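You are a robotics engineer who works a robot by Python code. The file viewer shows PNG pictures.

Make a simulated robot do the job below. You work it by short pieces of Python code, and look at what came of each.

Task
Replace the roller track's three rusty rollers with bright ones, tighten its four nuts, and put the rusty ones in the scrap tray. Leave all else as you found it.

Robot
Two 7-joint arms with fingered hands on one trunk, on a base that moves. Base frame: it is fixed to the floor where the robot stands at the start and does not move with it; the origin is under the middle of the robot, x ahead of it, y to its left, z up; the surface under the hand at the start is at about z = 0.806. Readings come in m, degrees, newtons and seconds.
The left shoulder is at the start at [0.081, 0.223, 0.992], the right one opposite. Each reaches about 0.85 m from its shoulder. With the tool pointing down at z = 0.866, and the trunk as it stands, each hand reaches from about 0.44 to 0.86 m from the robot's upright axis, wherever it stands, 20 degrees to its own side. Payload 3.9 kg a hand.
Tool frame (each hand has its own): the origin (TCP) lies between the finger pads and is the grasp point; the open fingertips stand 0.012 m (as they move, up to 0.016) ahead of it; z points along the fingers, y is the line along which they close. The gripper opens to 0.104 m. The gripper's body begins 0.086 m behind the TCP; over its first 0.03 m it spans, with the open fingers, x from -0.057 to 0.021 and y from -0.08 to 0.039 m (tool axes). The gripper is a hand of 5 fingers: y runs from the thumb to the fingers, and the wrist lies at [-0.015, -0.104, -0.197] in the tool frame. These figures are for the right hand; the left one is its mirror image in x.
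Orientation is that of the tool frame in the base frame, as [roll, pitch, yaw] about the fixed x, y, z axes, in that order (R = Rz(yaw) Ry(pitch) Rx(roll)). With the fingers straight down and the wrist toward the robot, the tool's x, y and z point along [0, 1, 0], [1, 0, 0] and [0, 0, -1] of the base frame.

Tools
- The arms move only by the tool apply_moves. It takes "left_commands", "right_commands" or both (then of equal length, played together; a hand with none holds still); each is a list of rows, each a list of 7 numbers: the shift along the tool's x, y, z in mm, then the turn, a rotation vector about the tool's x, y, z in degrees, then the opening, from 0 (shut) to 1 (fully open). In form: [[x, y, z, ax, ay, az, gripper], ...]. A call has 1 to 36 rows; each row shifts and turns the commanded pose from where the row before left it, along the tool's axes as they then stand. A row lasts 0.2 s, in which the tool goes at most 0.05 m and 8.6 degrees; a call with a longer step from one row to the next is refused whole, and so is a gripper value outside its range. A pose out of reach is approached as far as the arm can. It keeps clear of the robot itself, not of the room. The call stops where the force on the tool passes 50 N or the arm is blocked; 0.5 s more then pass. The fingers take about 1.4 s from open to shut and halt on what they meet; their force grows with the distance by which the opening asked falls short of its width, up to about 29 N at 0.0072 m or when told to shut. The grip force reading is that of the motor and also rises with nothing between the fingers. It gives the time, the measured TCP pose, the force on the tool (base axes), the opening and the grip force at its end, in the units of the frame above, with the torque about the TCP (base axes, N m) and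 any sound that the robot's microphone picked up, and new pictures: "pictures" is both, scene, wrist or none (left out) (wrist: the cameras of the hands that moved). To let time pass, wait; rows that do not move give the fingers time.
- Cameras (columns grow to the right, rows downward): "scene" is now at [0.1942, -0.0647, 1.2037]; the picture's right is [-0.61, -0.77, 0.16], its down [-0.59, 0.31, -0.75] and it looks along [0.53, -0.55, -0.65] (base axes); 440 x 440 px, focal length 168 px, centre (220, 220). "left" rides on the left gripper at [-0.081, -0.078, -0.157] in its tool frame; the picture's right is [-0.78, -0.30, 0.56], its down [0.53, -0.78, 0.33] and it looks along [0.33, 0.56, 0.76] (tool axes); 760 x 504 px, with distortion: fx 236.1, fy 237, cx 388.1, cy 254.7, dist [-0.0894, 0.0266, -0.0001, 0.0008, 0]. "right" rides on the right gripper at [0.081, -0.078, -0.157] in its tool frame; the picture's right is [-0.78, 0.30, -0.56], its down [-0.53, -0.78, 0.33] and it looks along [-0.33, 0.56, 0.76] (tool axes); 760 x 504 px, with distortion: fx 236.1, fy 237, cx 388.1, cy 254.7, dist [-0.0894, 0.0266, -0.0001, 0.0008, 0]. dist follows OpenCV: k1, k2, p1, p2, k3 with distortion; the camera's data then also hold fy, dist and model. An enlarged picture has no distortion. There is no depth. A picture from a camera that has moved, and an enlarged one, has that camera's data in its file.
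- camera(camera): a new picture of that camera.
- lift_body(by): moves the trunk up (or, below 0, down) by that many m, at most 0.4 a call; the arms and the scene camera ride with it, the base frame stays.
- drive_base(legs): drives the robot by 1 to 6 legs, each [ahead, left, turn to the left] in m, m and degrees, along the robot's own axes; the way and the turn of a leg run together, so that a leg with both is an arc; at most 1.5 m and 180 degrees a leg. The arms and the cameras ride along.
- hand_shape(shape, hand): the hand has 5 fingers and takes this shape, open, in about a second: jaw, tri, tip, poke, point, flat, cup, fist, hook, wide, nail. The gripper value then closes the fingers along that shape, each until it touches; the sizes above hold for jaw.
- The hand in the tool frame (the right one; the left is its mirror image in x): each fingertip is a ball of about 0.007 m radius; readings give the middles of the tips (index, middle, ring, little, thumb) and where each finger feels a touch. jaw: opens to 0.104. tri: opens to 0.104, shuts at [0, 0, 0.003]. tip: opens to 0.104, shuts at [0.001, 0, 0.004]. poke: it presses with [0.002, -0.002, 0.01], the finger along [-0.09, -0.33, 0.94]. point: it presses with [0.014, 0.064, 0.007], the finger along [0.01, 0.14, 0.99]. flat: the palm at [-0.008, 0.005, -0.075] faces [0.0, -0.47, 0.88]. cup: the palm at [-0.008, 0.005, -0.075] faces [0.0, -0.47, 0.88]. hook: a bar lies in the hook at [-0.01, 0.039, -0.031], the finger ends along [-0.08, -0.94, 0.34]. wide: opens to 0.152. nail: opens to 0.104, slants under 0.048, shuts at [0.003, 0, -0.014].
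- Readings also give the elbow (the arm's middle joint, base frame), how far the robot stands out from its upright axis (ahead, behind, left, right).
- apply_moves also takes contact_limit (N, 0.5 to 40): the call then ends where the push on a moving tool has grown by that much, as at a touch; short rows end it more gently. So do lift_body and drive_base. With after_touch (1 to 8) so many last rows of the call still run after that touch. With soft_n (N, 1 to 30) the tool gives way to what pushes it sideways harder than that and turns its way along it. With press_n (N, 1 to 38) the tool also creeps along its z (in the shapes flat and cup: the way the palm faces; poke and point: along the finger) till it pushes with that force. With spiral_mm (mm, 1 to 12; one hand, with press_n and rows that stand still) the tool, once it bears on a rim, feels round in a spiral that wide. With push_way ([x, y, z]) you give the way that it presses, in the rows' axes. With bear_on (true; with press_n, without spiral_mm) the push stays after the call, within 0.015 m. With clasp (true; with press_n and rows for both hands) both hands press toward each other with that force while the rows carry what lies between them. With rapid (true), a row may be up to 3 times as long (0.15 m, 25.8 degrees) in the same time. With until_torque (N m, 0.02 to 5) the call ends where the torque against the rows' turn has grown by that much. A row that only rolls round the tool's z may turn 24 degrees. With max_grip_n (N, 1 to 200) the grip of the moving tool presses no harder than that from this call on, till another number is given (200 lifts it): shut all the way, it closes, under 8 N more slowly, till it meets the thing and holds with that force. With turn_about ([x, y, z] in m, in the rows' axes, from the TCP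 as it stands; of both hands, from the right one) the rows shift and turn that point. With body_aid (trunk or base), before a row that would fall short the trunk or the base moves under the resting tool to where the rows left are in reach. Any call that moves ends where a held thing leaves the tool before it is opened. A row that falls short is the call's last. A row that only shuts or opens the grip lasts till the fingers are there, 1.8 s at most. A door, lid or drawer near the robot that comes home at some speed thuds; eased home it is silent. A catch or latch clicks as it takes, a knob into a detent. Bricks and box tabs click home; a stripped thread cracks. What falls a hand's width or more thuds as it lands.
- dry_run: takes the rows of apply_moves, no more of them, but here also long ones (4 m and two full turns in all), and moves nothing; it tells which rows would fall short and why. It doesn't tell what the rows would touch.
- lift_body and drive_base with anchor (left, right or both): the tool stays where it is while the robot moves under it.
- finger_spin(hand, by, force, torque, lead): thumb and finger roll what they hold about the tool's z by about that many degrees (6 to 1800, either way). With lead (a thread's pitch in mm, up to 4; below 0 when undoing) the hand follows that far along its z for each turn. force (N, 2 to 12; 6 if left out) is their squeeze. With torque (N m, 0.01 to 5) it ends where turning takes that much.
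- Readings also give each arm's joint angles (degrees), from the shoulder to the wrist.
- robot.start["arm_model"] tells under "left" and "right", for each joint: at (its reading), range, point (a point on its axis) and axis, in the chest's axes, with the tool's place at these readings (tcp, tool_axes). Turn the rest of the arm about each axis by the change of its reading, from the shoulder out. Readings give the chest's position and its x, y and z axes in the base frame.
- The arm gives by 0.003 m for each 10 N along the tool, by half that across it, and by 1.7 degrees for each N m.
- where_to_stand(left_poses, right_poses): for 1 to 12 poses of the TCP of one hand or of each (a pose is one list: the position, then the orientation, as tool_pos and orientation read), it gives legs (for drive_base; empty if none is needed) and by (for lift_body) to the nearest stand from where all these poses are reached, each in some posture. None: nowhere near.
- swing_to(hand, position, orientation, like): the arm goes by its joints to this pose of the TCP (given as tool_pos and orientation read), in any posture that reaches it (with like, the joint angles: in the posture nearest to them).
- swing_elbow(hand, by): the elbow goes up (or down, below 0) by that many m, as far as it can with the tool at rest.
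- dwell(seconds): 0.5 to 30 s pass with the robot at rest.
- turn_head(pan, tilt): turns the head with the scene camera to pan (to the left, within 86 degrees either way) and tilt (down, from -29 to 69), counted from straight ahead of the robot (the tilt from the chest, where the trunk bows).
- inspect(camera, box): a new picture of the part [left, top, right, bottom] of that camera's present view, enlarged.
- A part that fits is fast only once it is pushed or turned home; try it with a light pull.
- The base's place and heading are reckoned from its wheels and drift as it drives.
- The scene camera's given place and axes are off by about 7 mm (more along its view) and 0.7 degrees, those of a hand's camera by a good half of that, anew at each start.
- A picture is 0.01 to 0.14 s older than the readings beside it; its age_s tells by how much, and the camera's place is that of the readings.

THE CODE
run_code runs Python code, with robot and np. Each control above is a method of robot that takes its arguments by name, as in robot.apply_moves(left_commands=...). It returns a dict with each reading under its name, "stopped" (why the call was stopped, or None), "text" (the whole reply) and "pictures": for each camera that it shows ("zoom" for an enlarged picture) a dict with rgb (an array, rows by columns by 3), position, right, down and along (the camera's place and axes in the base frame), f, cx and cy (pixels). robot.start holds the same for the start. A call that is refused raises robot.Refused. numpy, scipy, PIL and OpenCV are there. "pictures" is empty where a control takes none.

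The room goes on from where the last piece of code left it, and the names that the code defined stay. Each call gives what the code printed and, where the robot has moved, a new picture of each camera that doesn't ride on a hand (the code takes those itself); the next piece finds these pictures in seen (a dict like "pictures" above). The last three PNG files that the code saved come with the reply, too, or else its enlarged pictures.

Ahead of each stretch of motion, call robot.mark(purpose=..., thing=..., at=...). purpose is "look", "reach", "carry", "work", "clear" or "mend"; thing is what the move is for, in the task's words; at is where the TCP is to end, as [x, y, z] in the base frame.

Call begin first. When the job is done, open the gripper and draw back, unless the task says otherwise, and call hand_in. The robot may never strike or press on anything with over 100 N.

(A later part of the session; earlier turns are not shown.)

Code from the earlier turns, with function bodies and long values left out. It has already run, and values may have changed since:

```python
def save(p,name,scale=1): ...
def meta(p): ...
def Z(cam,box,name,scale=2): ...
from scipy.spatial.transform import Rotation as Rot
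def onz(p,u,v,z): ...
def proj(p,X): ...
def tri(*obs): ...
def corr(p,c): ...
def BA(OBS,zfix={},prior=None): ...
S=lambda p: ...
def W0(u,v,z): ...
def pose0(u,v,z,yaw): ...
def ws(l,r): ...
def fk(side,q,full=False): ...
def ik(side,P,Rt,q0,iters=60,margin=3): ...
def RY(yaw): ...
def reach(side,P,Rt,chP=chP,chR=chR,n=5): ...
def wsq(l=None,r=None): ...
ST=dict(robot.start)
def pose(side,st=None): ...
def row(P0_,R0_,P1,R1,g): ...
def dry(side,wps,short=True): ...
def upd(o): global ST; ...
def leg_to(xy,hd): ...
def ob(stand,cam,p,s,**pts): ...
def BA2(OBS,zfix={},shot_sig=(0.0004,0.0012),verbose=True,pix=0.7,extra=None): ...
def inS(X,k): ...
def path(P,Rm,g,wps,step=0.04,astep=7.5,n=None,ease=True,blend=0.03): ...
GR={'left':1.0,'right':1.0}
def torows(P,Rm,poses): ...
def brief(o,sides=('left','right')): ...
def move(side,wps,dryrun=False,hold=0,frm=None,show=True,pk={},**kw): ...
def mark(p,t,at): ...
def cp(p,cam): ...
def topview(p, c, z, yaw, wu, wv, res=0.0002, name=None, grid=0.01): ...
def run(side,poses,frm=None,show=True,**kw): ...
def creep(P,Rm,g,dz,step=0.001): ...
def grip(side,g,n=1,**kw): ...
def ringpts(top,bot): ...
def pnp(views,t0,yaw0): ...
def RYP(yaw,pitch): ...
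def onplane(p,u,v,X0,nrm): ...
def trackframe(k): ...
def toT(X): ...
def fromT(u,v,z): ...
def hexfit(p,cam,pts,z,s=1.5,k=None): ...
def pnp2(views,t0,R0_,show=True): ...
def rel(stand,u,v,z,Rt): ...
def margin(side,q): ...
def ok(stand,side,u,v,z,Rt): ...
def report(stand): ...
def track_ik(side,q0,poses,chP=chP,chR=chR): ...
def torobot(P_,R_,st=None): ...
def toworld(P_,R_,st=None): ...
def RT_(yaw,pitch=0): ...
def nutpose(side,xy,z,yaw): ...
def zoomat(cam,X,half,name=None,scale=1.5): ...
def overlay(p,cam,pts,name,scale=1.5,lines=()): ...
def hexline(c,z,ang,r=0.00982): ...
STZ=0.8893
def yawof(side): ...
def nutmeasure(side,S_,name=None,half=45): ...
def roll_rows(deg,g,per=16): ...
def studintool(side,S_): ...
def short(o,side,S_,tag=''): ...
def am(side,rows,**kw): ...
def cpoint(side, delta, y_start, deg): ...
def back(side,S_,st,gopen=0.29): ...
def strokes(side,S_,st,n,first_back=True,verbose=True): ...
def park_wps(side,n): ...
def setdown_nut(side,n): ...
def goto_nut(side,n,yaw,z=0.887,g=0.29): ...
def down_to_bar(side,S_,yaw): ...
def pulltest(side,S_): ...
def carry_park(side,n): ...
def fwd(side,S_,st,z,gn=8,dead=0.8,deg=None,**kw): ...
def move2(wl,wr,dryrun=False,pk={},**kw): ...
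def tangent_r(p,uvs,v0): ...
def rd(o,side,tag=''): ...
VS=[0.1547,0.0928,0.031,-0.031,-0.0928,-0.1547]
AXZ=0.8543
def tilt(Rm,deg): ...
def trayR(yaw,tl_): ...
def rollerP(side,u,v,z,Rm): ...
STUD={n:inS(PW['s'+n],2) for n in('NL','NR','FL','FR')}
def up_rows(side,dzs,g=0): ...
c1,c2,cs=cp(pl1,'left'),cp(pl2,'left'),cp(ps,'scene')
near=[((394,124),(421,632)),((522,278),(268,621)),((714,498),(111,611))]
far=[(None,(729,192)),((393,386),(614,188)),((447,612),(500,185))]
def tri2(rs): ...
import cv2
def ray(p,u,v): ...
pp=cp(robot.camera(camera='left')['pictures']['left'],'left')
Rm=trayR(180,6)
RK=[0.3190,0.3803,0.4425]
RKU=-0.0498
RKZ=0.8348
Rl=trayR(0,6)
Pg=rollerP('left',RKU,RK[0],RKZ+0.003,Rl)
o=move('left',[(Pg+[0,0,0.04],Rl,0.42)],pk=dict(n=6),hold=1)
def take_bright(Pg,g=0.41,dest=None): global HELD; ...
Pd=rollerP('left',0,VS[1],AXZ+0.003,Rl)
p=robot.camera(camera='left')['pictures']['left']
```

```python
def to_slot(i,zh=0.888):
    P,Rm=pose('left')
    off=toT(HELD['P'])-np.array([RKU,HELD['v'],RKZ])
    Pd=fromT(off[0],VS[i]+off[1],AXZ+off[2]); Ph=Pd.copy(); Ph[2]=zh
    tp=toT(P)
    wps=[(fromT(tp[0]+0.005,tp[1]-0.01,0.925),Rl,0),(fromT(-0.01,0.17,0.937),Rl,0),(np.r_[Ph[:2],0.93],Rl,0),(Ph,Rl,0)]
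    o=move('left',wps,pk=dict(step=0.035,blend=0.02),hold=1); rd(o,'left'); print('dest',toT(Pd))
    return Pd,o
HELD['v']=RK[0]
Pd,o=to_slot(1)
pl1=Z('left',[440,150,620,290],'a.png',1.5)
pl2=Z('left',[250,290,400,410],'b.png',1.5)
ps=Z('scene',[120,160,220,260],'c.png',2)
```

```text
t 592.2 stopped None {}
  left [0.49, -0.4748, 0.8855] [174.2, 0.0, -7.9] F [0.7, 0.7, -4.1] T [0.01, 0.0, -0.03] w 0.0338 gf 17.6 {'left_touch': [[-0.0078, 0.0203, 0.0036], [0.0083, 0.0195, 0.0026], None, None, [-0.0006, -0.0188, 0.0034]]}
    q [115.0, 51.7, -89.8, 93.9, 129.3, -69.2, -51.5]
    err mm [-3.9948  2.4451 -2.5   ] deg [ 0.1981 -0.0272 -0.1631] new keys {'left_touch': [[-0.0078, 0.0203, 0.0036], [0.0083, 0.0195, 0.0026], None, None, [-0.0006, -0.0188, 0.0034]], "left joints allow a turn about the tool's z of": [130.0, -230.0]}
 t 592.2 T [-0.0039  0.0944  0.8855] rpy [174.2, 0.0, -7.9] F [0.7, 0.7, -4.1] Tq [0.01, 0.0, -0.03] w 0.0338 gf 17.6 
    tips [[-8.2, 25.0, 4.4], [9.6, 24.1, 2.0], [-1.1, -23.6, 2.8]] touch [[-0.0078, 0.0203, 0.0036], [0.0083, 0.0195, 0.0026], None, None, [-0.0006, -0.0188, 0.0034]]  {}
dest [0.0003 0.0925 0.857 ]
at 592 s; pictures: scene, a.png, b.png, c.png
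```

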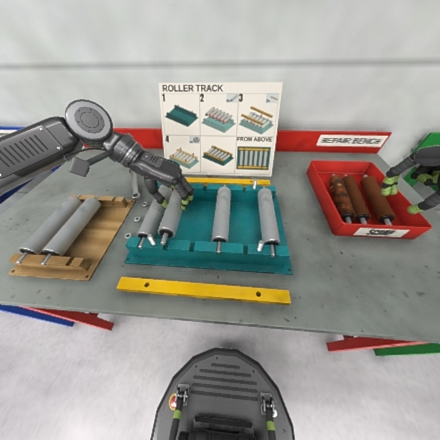

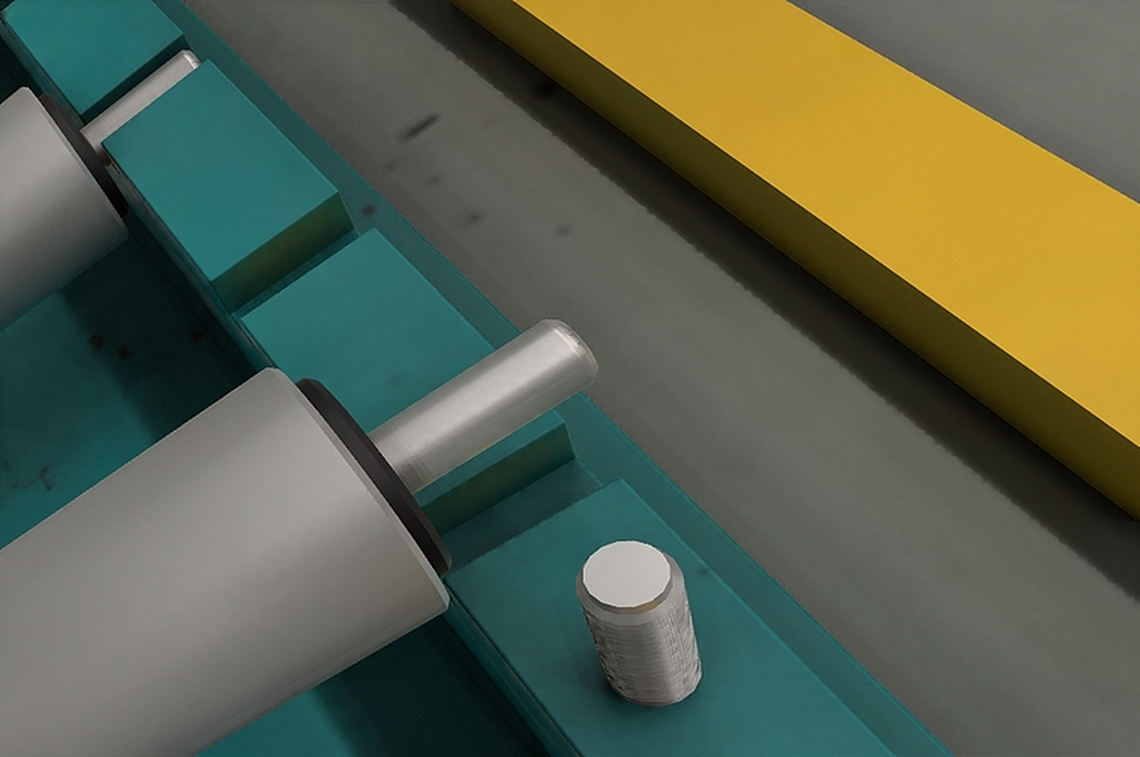

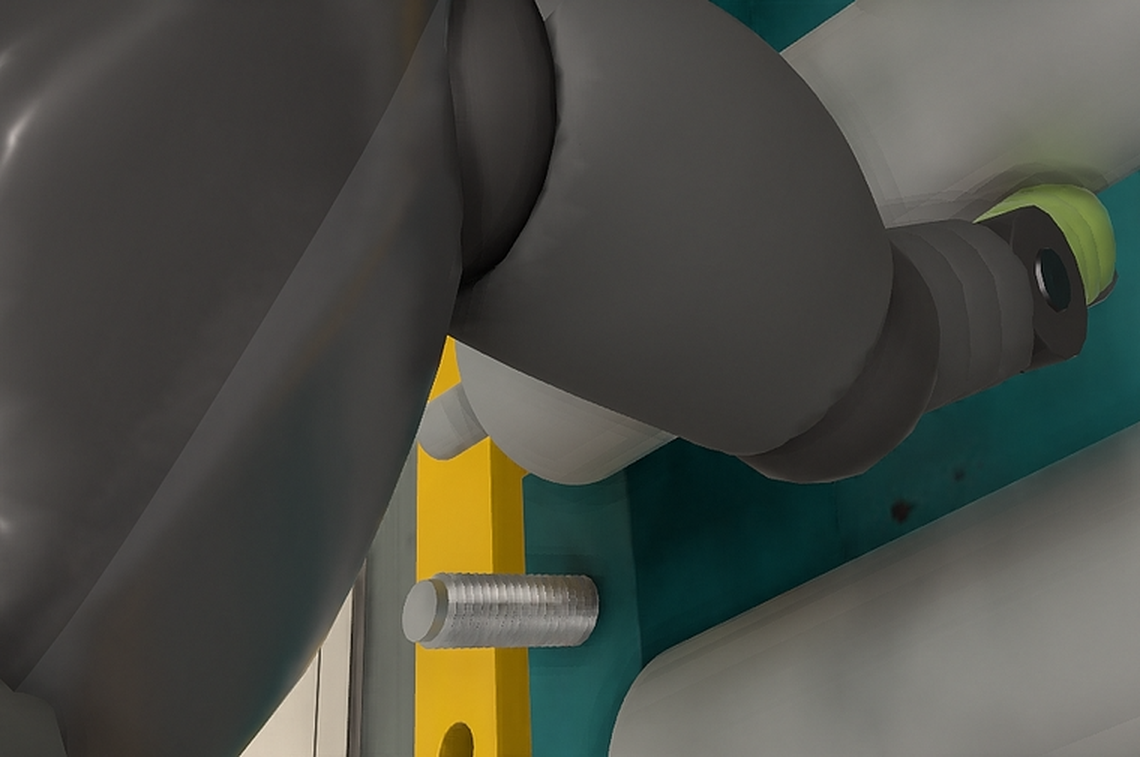

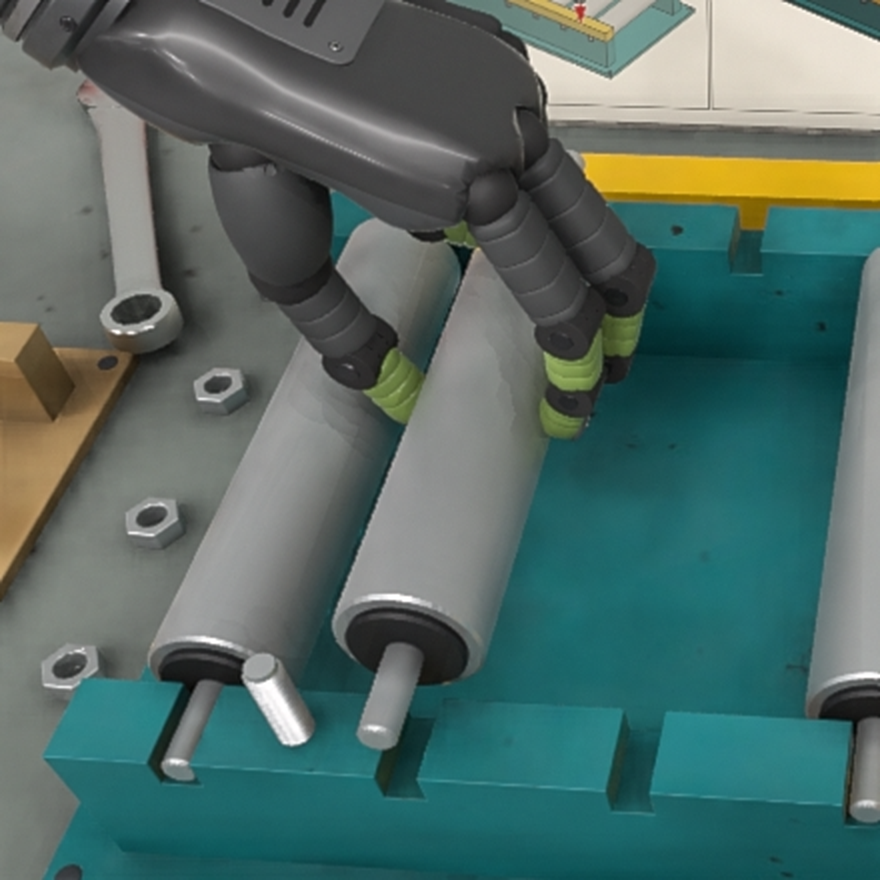

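```python
c1,c2,cs=cp(pl1,'left'),cp(pl2,'left'),cp(ps,'scene')
P,Rm=pose('left'); za=P[2]-0.0027
print('near tip',[toT(x) if i==0 else x for i,x in enumerate(tri((c1,572/1.5,350/1.5),(cs,378/2,736/2)))],toT(onz(c1,572/1.5,350/1.5,za)),toT(onz(cs,378/2,736/2,za)))
print('slot L',[toT(onz(c1,u/1.5,v/1.5,0.8603)) for u,v in[(564,421),(624,480),(447,578),(339,193),(374,228),(213,281),(238,319)]])
print('slot S',[toT(onz(cs,u/2,v/2,0.8603)) for u,v in[(376,780),(419,781),(436,703)]])
print('far tip',toT(onz(c2,432/1.5,432/1.5,za)),'stud',toT(onz(c2,420/1.5,611/1.5,STZ)),toT(np.r_[STUD['FL'][:2],0]),'near stud',toT(onz(c1,627/1.5,574/1.5,STZ)))
print('cap face',toT(onz(c1,392/1.5,463/1.5,za)))
```

```text
near tip [array([-0.1228,  0.0911,  0.8807]), [0.6, 0.6]] [-0.1227  0.0929  0.8828] [-0.1236  0.0898  0.8828]
slot L [array([-0.1214,  0.0882,  0.8603]), array([-0.1215,  0.1004,  0.8603]), array([-0.0967,  0.1001,  0.8603]), array([-0.1212,  0.0279,  0.8603]), array([-0.1213,  0.039 ,  0.8603]), array([-0.0967,  0.0278,  0.8603]), array([-0.096 ,  0.0385,  0.8603])]
slot S [array([-0.1234,  0.0968,  0.8603]), array([-0.1229,  0.0854,  0.8603]), array([-0.0987,  0.0876,  0.8603])]
far tip [0.115  0.0961 0.8828] stud [0.1088 0.1244 0.8893] [0.1096 0.1236 0.    ] near stud [-0.109   0.1243  0.8893]
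cap face [-0.0985  0.0932  0.8828]
at 592 s; pictures: none, as the robot has not moved
```

```python
def seat(du,dv,dyaw,zend,dpitch=0,lim=4):
    P,Rm=pose('left'); t_=toT(P)
    ev=fromT(0,1,0)-fromT(0,0,0)
    R1=Rot.from_rotvec(np.radians(dpitch)*ev).as_matrix()@Rot.from_euler('z',dyaw,degrees=True).as_matrix()@Rm
    P1=fromT(t_[0]+du,t_[1]+dv,min(t_[2],0.884)); 
    poses=path(P,Rm,0,[(P1,R1,0)],n=2)+creep(P1,R1,0,0.872-P1[2],step=0.004)
    P2=poses[-1][0]; poses+=creep(P2,R1,0,zend-P2[2],step=0.002)
    o=run('left',poses,contact_limit=lim); rd(o,'left'); return o
o=seat(0.0036,-0.0007,-0.8,0.853)
pl1=Z('left',[440,150,620,290],'a.png',1.5)
ps=Z('scene',[120,160,220,260],'c.png',2)
```

```text
t 595.1 stopped stopped in row 12 (left hand): the force on the tool changed by as much as was asked; the commanded pose now lies on the row's line, as far along as the tool got {}
  left [0.4952, -0.4774, 0.8641] [174.3, -0.1, -8.5] F [0.5, 2.0, -4.6] T [-0.03, -0.01, 0.06] w 0.0339 gf 18.2 {'left_touch': [[-0.0084, 0.0209, 0.003], [0.0093, 0.0198, 0.003], None, None, [-0.0002, -0.0202, 0.0034]]}
    q [112.0, 51.1, -89.8, 93.3, 128.1, -68.0, -53.5]
    err mm [ 1.727  -1.4217 11.1   ] deg [ 0.0839 -0.1138  0.2001] {'left_touch': [[-0.0084, 0.0209, 0.003], [0.0093, 0.0198, 0.003], None, None, [-0.0002, -0.0202, 0.0034]], "left joints allow a turn about the tool's z of": [130.0, -230.0], 'stopped in row 12 (left hand)': "the force on the tool changed by as much as was asked; the commanded pose now lies on the row's line, as far along as the tool got"}
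    tips [[-0.008, 0.0237, 0.0045], [0.0088, 0.0238, 0.0028], [0.0252, -0.0039, -0.0648], [0.0373, -0.0044, -0.0707], [-0.0004, -0.0246, 0.0028]]
 t 595.1 T [0.0016 0.0925 0.8641] rpy [174.3, -0.1, -8.5] F [0.5, 2.0, -4.6] Tq [-0.03, -0.01, 0.06] w 0.0339 gf 18.2 
    tips [[-8.0, 23.7, 4.5], [8.8, 23.8, 2.8], [-0.4, -24.6, 2.8]] touch [[-0.0084, 0.0209, 0.003], [0.0093, 0.0198, 0.003], None, None, [-0.0002, -0.0202, 0.0034]] stopped in row 12 (left hand): the force on the tool changed by as much as was asked; the  {}
at 595 s; pictures: scene, a.png, c.png
```

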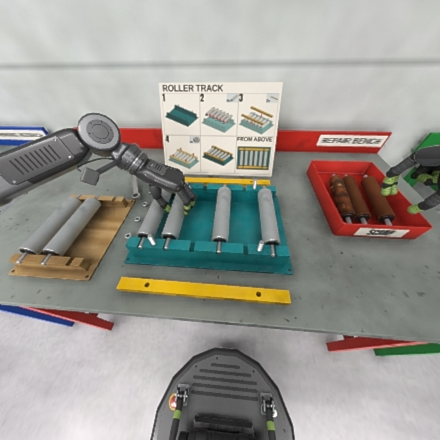

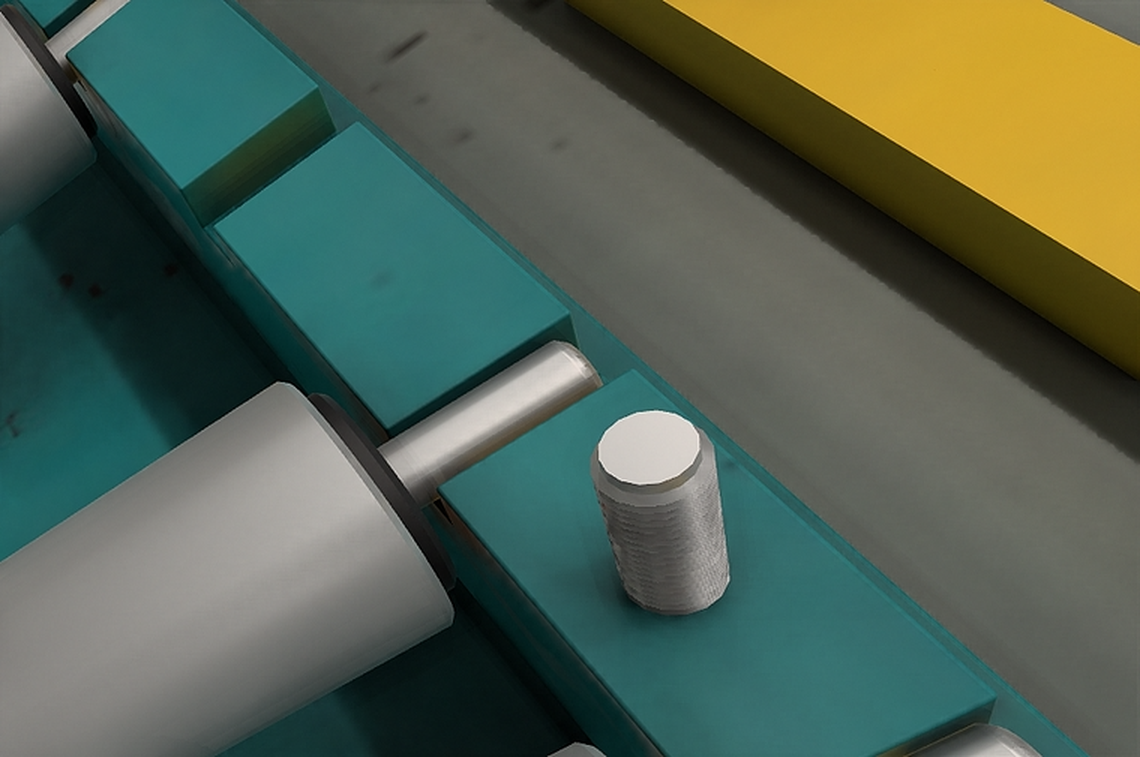

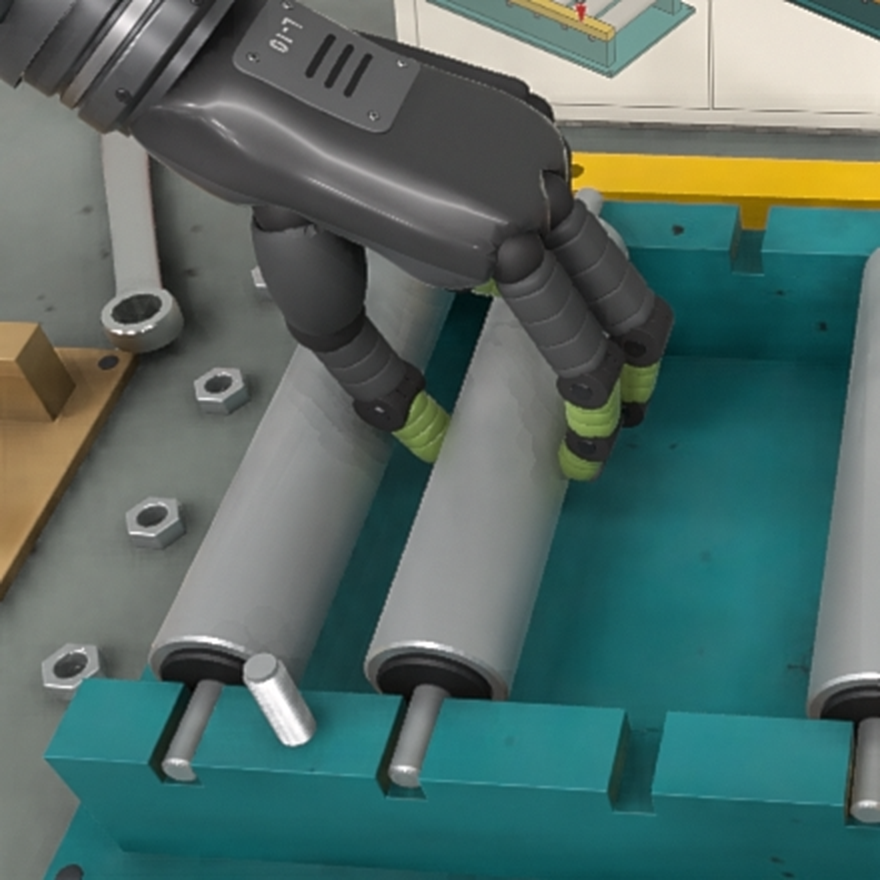

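```python
pl2=Z('left',[270,320,360,400],'b.png',1.5)
ps2=Z('scene',[170,170,210,210],'c.png',2)
pr=zoomat('right',fromT(0.11,0.093,0.86),45,'r.png')
c1,c2,cs=cp(pl1,'left'),cp(pl2,'left'),cp(ps,'scene')
print('near tip',[toT(x) if i==0 else x for i,x in enumerate(tri((c1,580/1.5,368/1.5),(cs,403/2,775/2)))])
```

```text
near tip [array([-0.1192,  0.0925,  0.8559]), [0.4, 0.4]]
at 595 s; pictures: b.png, c.png, r.png
```

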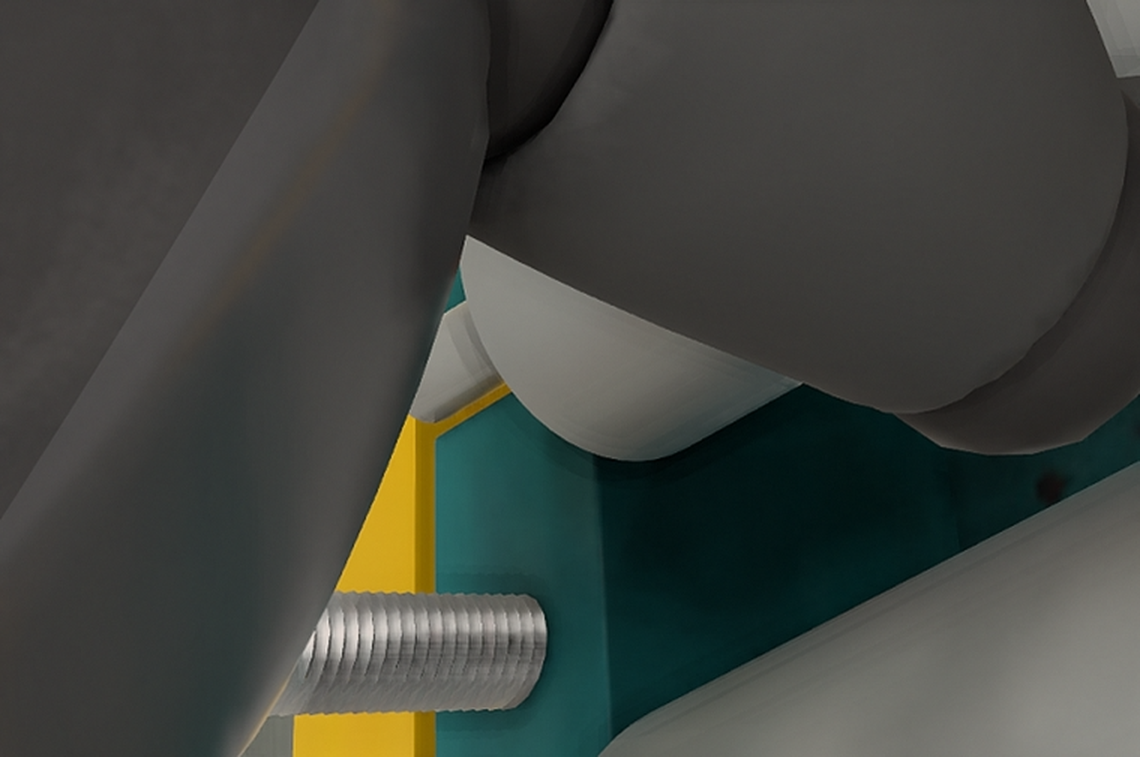

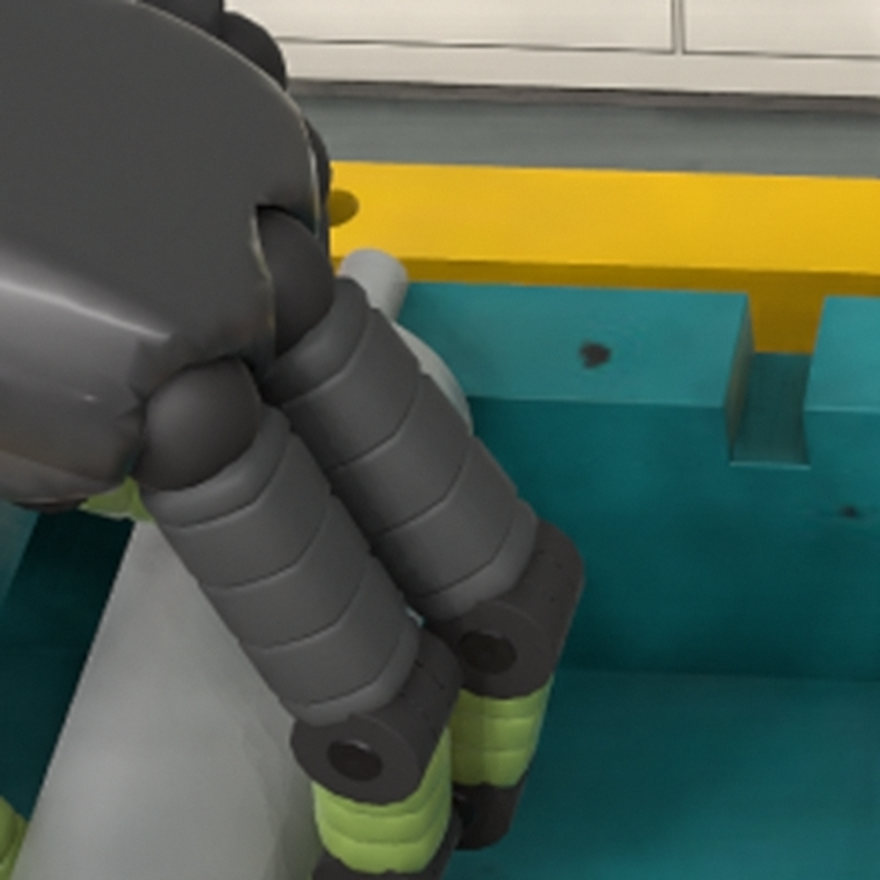

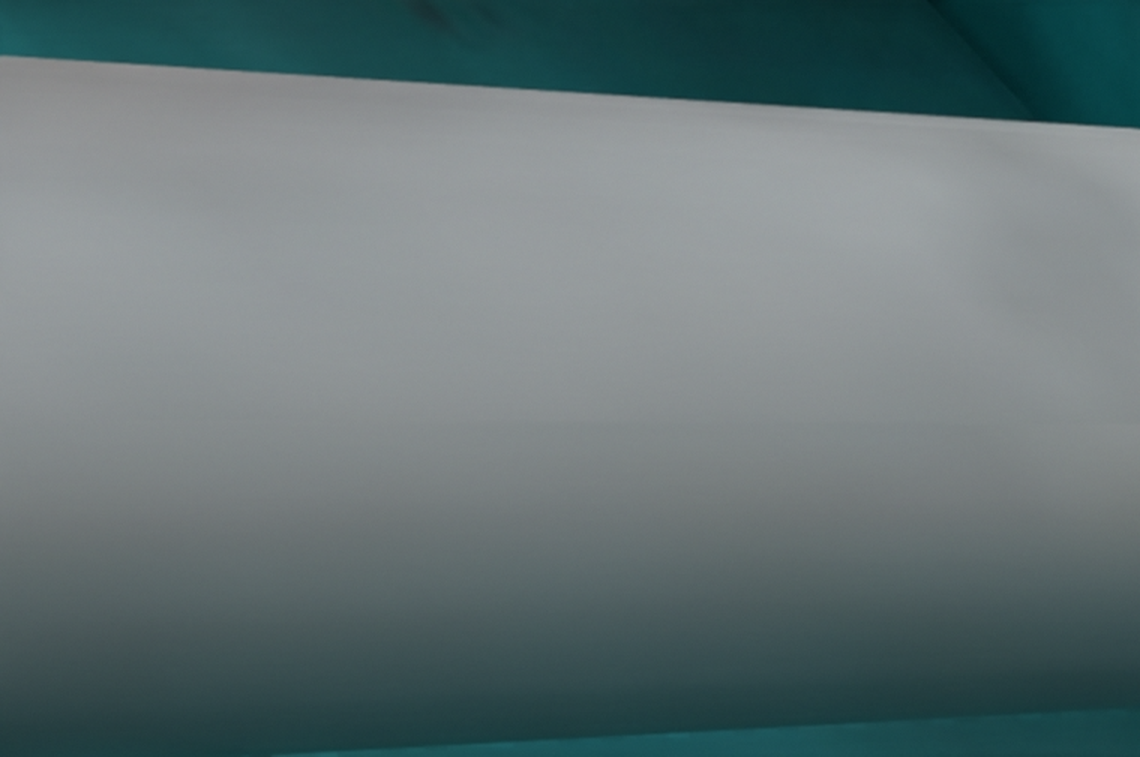

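```python
P,Rm=pose('left'); t_=toT(P); ev=fromT(0,1,0)-fromT(0,0,0)
R1=Rot.from_rotvec(np.radians(2.0)*ev).as_matrix()@Rot.from_euler('z',0.3,degrees=True).as_matrix()@Rm
P1=fromT(t_[0]-0.001,t_[1]+0.001,t_[2]-0.003)
poses=path(P,Rm,0,[(P1,R1,0)],n=2)+creep(P1,R1,0,-0.008,step=0.0016)
o=run('left',poses,contact_limit=6); rd(o,'left')
pl2=Z('left',[270,320,360,400],'b.png',1.5)
ps=Z('scene',[120,160,220,260],'c.png',2)
```

```text
t 597.1 stopped stopped in row 7 (left hand): the force on the tool changed by as much as was asked; the commanded pose now lies on the row's line, as far along as the tool got {}
  left [0.4945, -0.4772, 0.8596] [174.3, 1.7, -8.4] F [-1.0, 2.2, -0.1] T [-0.02, -0.01, 0.02] w 0.0339 gf 18.2 {'left_touch': [[-0.0086, 0.0201, 0.0025], [0.0091, 0.0205, 0.0032], None, None, [-0.0003, -0.0193, 0.0029]]}
    q [111.2, 50.6, -89.6, 92.2, 128.7, -69.0, -53.4]
    err mm [ 0.1563 -0.9255  6.5   ] deg [-0.0129 -0.2002 -0.2003] {'left_touch': [[-0.0086, 0.0201, 0.0025], [0.0091, 0.0205, 0.0032], None, None, [-0.0003, -0.0193, 0.0029]], "left joints allow a turn about the tool's z of": [120.0, -230.0], 'stopped in row 7 (left hand)': "the force on the tool changed by as much as was asked; the commanded pose now lies on the row's line, as far along as the tool got"}
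    tips [[-0.009, 0.0238, 0.0038], [0.0088, 0.0238, 0.0028], [0.0252, -0.0039, -0.0648], [0.0373, -0.0044, -0.0707], [-0.0004, -0.0246, 0.0028]]
 t 597.1 T [0.0008 0.0926 0.8596] rpy [174.3, 1.7, -8.4] F [-1.0, 2.2, -0.1] Tq [-0.02, -0.01, 0.02] w 0.0339 gf 18.2 
    tips [[-9.0, 23.8, 3.8], [8.8, 23.8, 2.8], [-0.4, -24.6, 2.8]] touch [[-0.0086, 0.0201, 0.0025], [0.0091, 0.0205, 0.0032], None, None, [-0.0003, -0.0193, 0.0029]] stopped in row 7 (left hand): the force on the tool changed by as much as was asked; the c {}
at 597 s; pictures: scene, b.png, c.png
```

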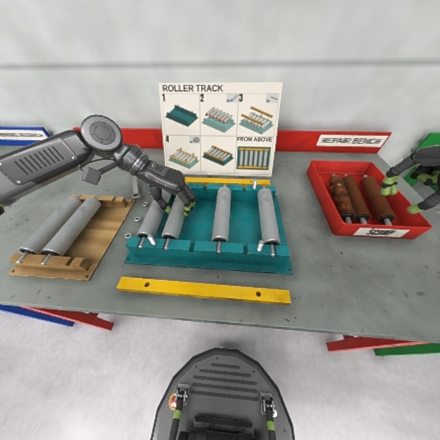

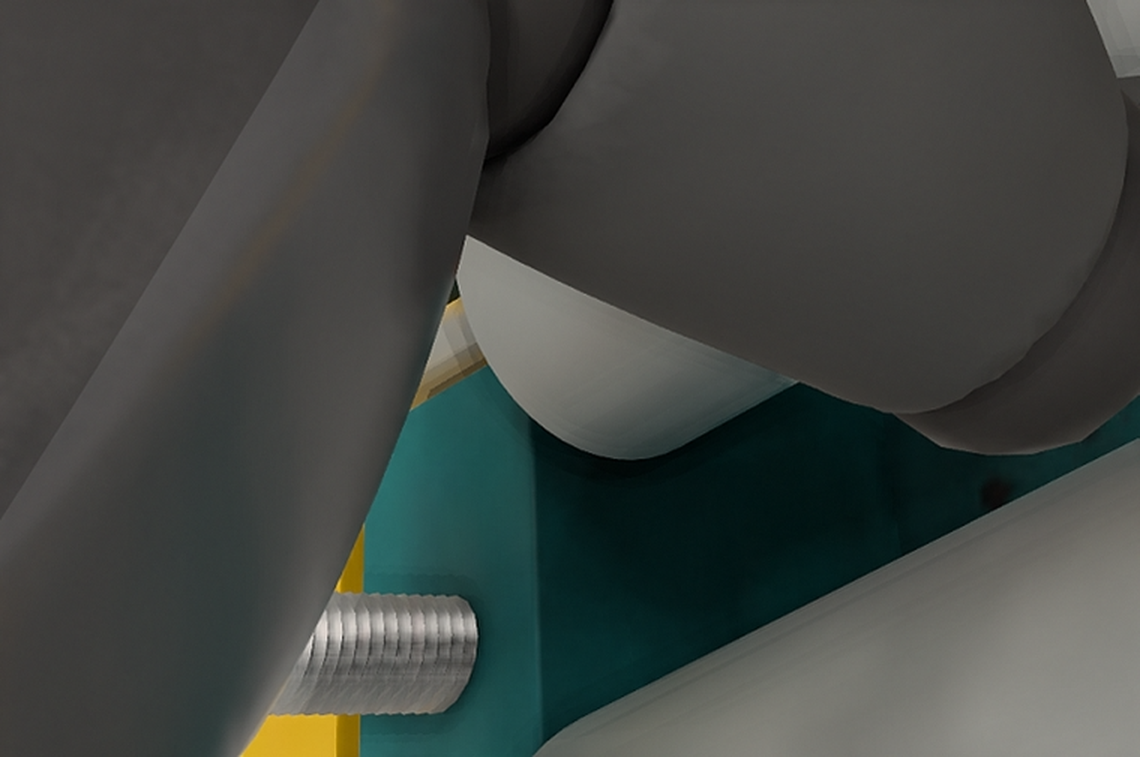

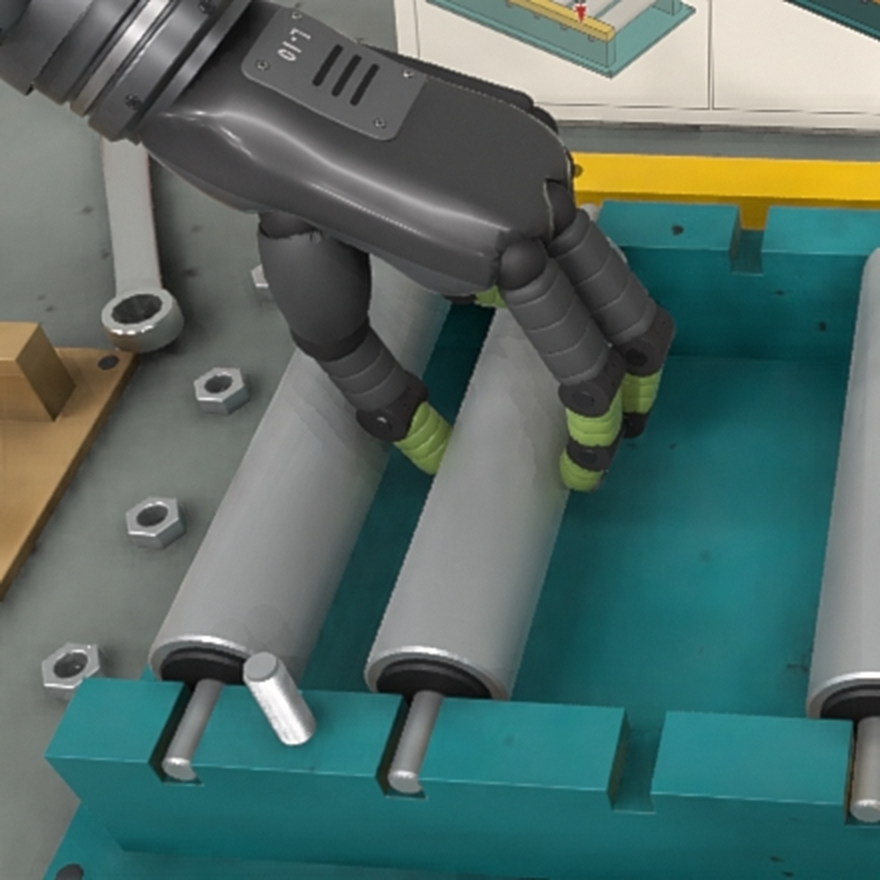

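```python
def release_and_next(k,i):
    global HELD
    P,Rm=pose('left')
    mark('clear','bright roller',P+[0,0,0.05])
    o=am('left',[[0,0,0,0,0,0,0.40]]); rd(o,'left','open')
    P,Rm=pose('left'); t_=toT(P)
    Pg=rollerP('left',RKU,RK[k],RKZ+0.003,Rl)
    mark('reach','bright roller',Pg)
    wps=[(P+[0,0,0.025],Rm,0.40),(P+[0,0,0.06],Rl,0.40),(fromT(-0.025,0.22,0.925),Rl,0.41),(Pg+[0,0,0.065],Rl,0.415),(Pg+[0,0,0.036],Rl,0.415)]
    o=move('left',wps,pk=dict(blend=0.015),hold=1)
    if o['stopped']: return False
    ok_=take_bright(Pg,g=0.415,dest=rollerP('left',0,VS[i],AXZ+0.003,Rl)); HELD['v']=RK[k]
    return ok_
print(release_and_next(1,2))
pl1=Z('left',[440,150,620,290],'a.png',1.5)
ps=Z('scene',[120,160,300,290],'c.png',2)
```

```text
open t 599.0 T [0.0007 0.0925 0.8594] rpy [174.2, 1.7, -8.4] F [0.01, 0.18, -0.13] Tq [0.04, 0.0, 0.02] w 0.0427 gf 0.0 
    tips [[-9.9, 28.7, 3.4], [9.3, 28.4, 4.4], [-0.1, -29.0, 2.3]] touch [None, None, None, None, [0.0, -0.0454, -0.013]]  {}
t 602.8 stopped None {}
  left [0.4816, -0.1847, 0.8741] [174.0, 0.0, -7.9] F [-0.2, 0.4, 1.5] T [0.0, -0.01, 0.0] w 0.0434 gf 0.1 {}
    q [109.6, 74.2, -84.0, 71.5, 131.6, -99.9, -84.8]
    err mm [-1.412   0.9323 -1.5424] deg [-0.      0.     -0.1631] new keys {"left joints allow a turn about the tool's z of": [70.0, -250.0]}
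t 604.7 stopped None {}
  left [0.4834, -0.186, 0.8412] [174.0, 0.0, -7.9] F [0.5, -0.6, -0.6] T [-0.01, 0.01, 0.01] w 0.0434 gf 0.1 {}
    q [105.2, 74.7, -84.5, 72.6, 131.6, -96.0, -87.7]
    err mm [ 0.388  -0.3677  1.5576] deg [-0.      0.     -0.1631] {"left joints allow a turn about the tool's z of": [90.0, -250.0]}
    tips [[-0.0099, 0.0287, 0.0034], [0.0092, 0.0292, 0.0033], [0.0246, -0.0065, -0.0548], [0.0363, -0.0088, -0.0622], [-0.0001, -0.029, 0.0023]]
down t 604.7 T [-0.0494  0.3797  0.8412] rpy [174.0, 0.0, -7.9] F [0.5, -0.6, -0.6] Tq [-0.01, 0.01, 0.01] w 0.0434 gf 0.1 
    tips [[-9.9, 28.7, 3.4], [9.2, 29.2, 3.3], [-0.1, -29.0, 2.3]] touch None  {}
shut t 606.1 T [-0.0493  0.3796  0.8402] rpy [174.0, 0.0, -7.9] F [0.6, -0.1, 0.7] Tq [-0.05, 0.01, 0.05] w 0.0344 gf 17.8 
    tips [[-9.1, 23.1, 4.4], [7.5, 24.8, 2.9], [-0.3, -23.7, 2.6]] touch [[-0.009, 0.0205, 0.0034], [0.0072, 0.0201, 0.0024], None, None, [0.0, -0.0187, 0.0036]]  {}
up t 607.5 T [-0.049   0.3791  0.8645] rpy [173.9, -0.3, -7.7] F [1.2, 3.5, 8.7] Tq [0.06, 0.02, 0.0] w 0.0246 gf 6.2 
    tips [[-7.8, 15.1, 1.9], [8.9, 12.6, 0.2], [-0.7, -6.0, -1.8]] touch [[-0.0124, 0.015, 0.0105], None, None, None, [-0.0052, -0.0073, 0.0084]]  {}
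True
at 607 s; pictures: scene, a.png, c.png
```

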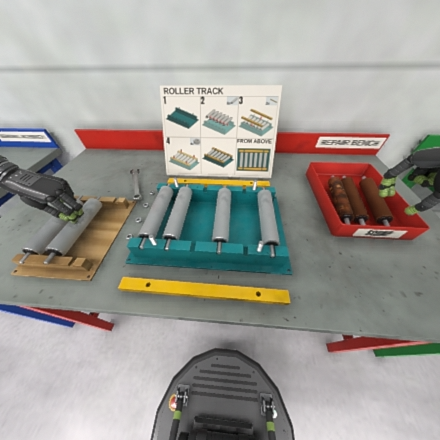

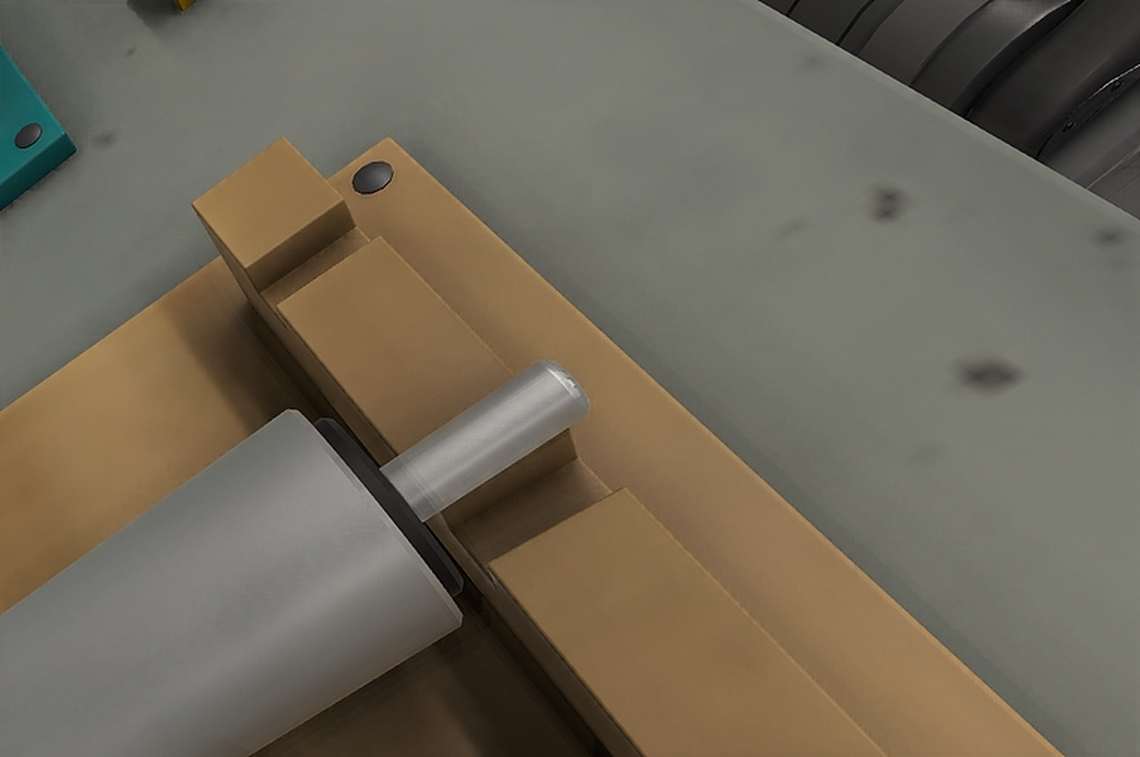

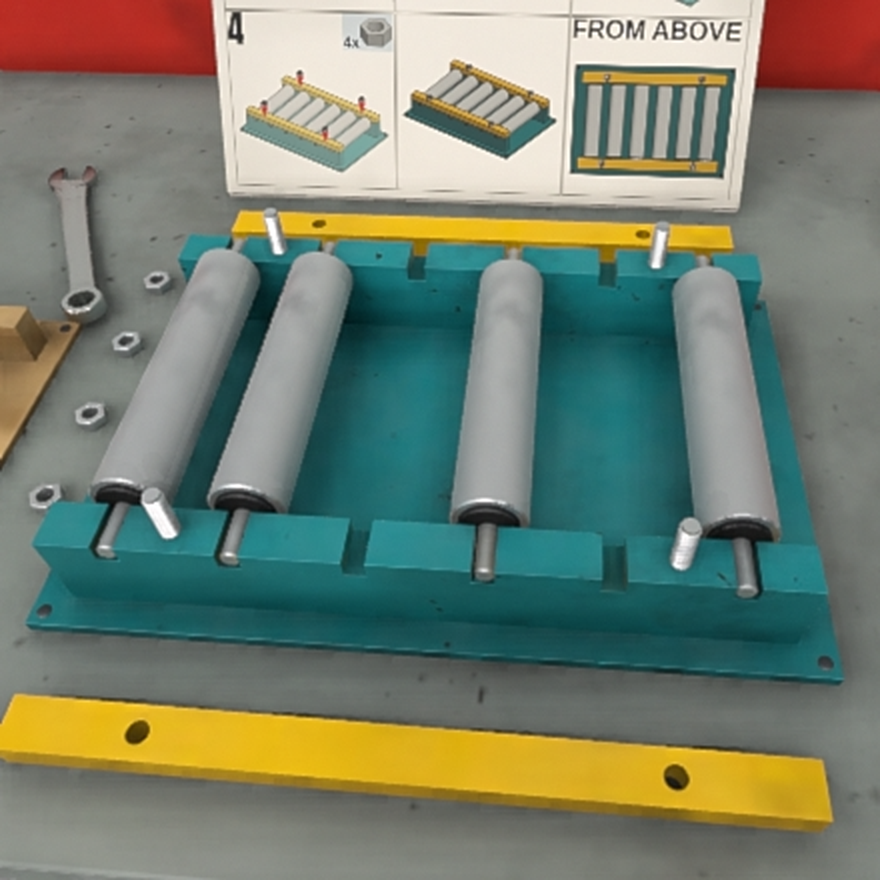

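```python
p=robot.camera(camera='left')['pictures']['left']; save(p,'l.png',1.5)
ps=Z('scene',[0,165,140,305],'c.png',2)
o=upd(robot.dwell(seconds=0.5)); rd(o,'left')
pl2=Z('left',[270,230,560,440],'b.png',1.5)
```

```text
t 608.0 T [-0.0506  0.3799  0.8625] rpy [174.0, 0.0, -7.8] F [-0.43, 1.73, 4.66] Tq [0.0, 0.02, -0.03] w 0.0258 gf 4.6 
    tips [[-8.2, 18.3, 2.8], [9.2, 18.7, 2.9], [-1.4, -16.2, 1.0]] touch [[-0.0078, 0.0145, 0.0084], None, None, None, [-0.0004, -0.0124, 0.0069]]  {}
at 608 s; pictures: scene, l.png, c.png, b.png
```

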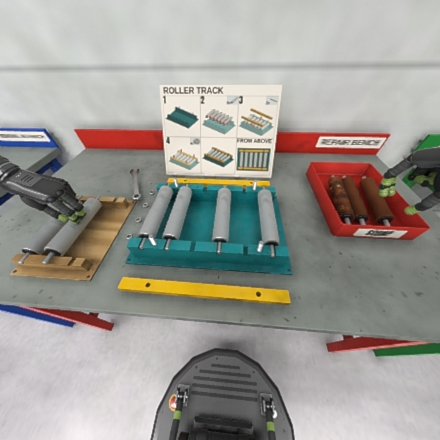

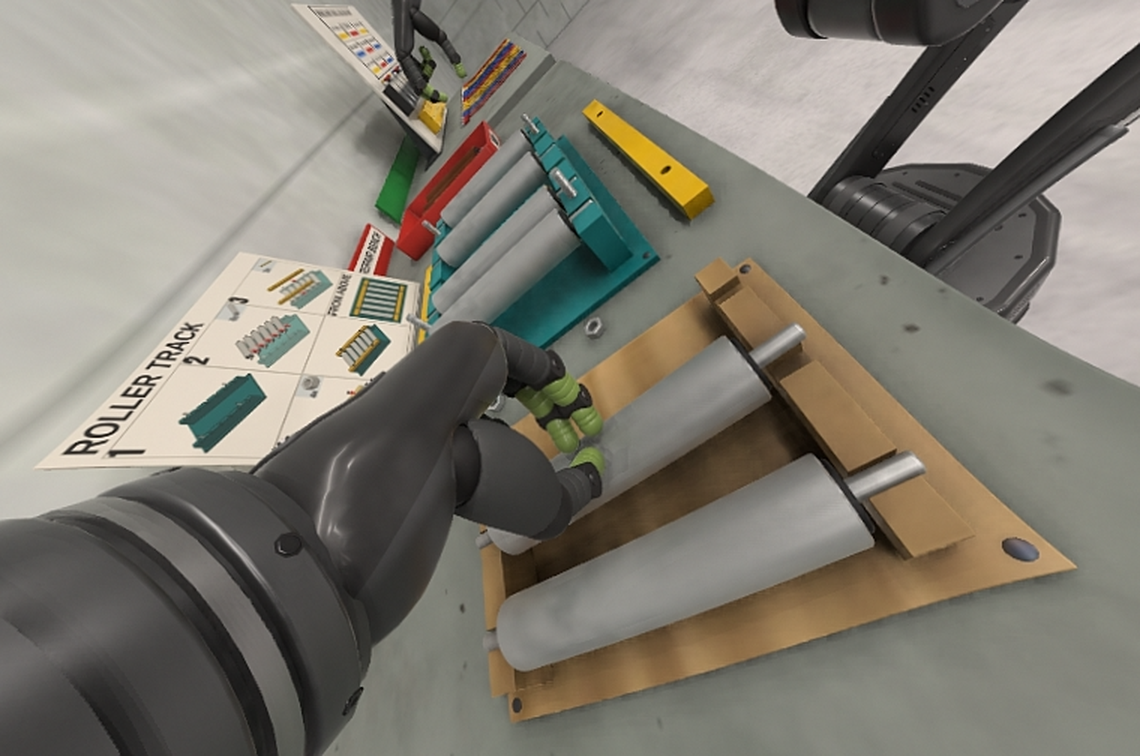

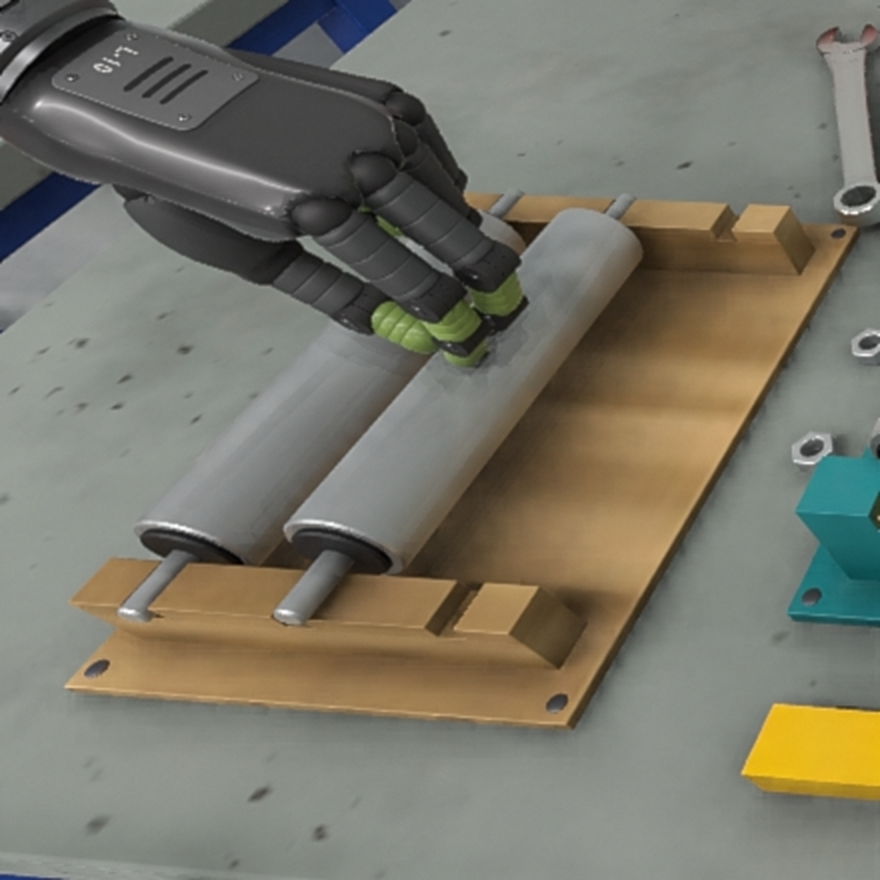

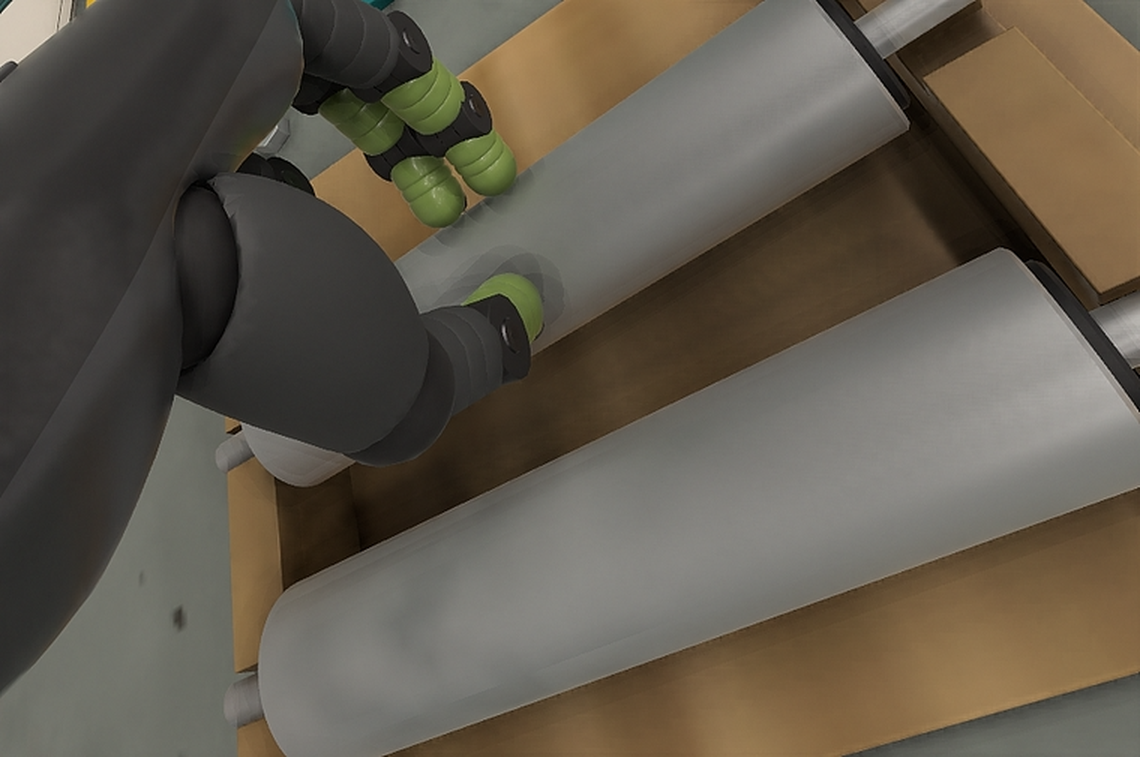

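```python
c1,cs=cp(p,'left'),cp(ps,'scene')
for a,b in [((798,333),(290,617)),((481,541),(625,197)),((917,463),(133,613)),((488,640),(512,192))]:
    X,e=tri((c1,a[0]/1.5,a[1]/1.5),(cs,b[0]/2,b[1]/2)); print(toT(X),e)
pl1=Z('left',[470,180,600,280],'a.png',1.5)
print(ST['chest position'],ST['chest axes'],ST['trunk travel left (down, up)'])
```

```text
[-0.1692  0.3706  0.8426] [0.6, 0.6]
[0.0689 0.3783 0.8377] [0.8, 0.8]
[-0.1698  0.4418  0.8355] [0.1, 0.1]
[0.0681 0.4396 0.8386] [0.8, 0.8]
[-0.0001, -0.5671, 1.0023] [[0.9601, -0.1277, -0.2489], [0.1318, 0.9913, -0.0004], [0.2468, -0.0324, 0.9685]] [-0.124, 0.268]
at 608 s; pictures: a.png
```

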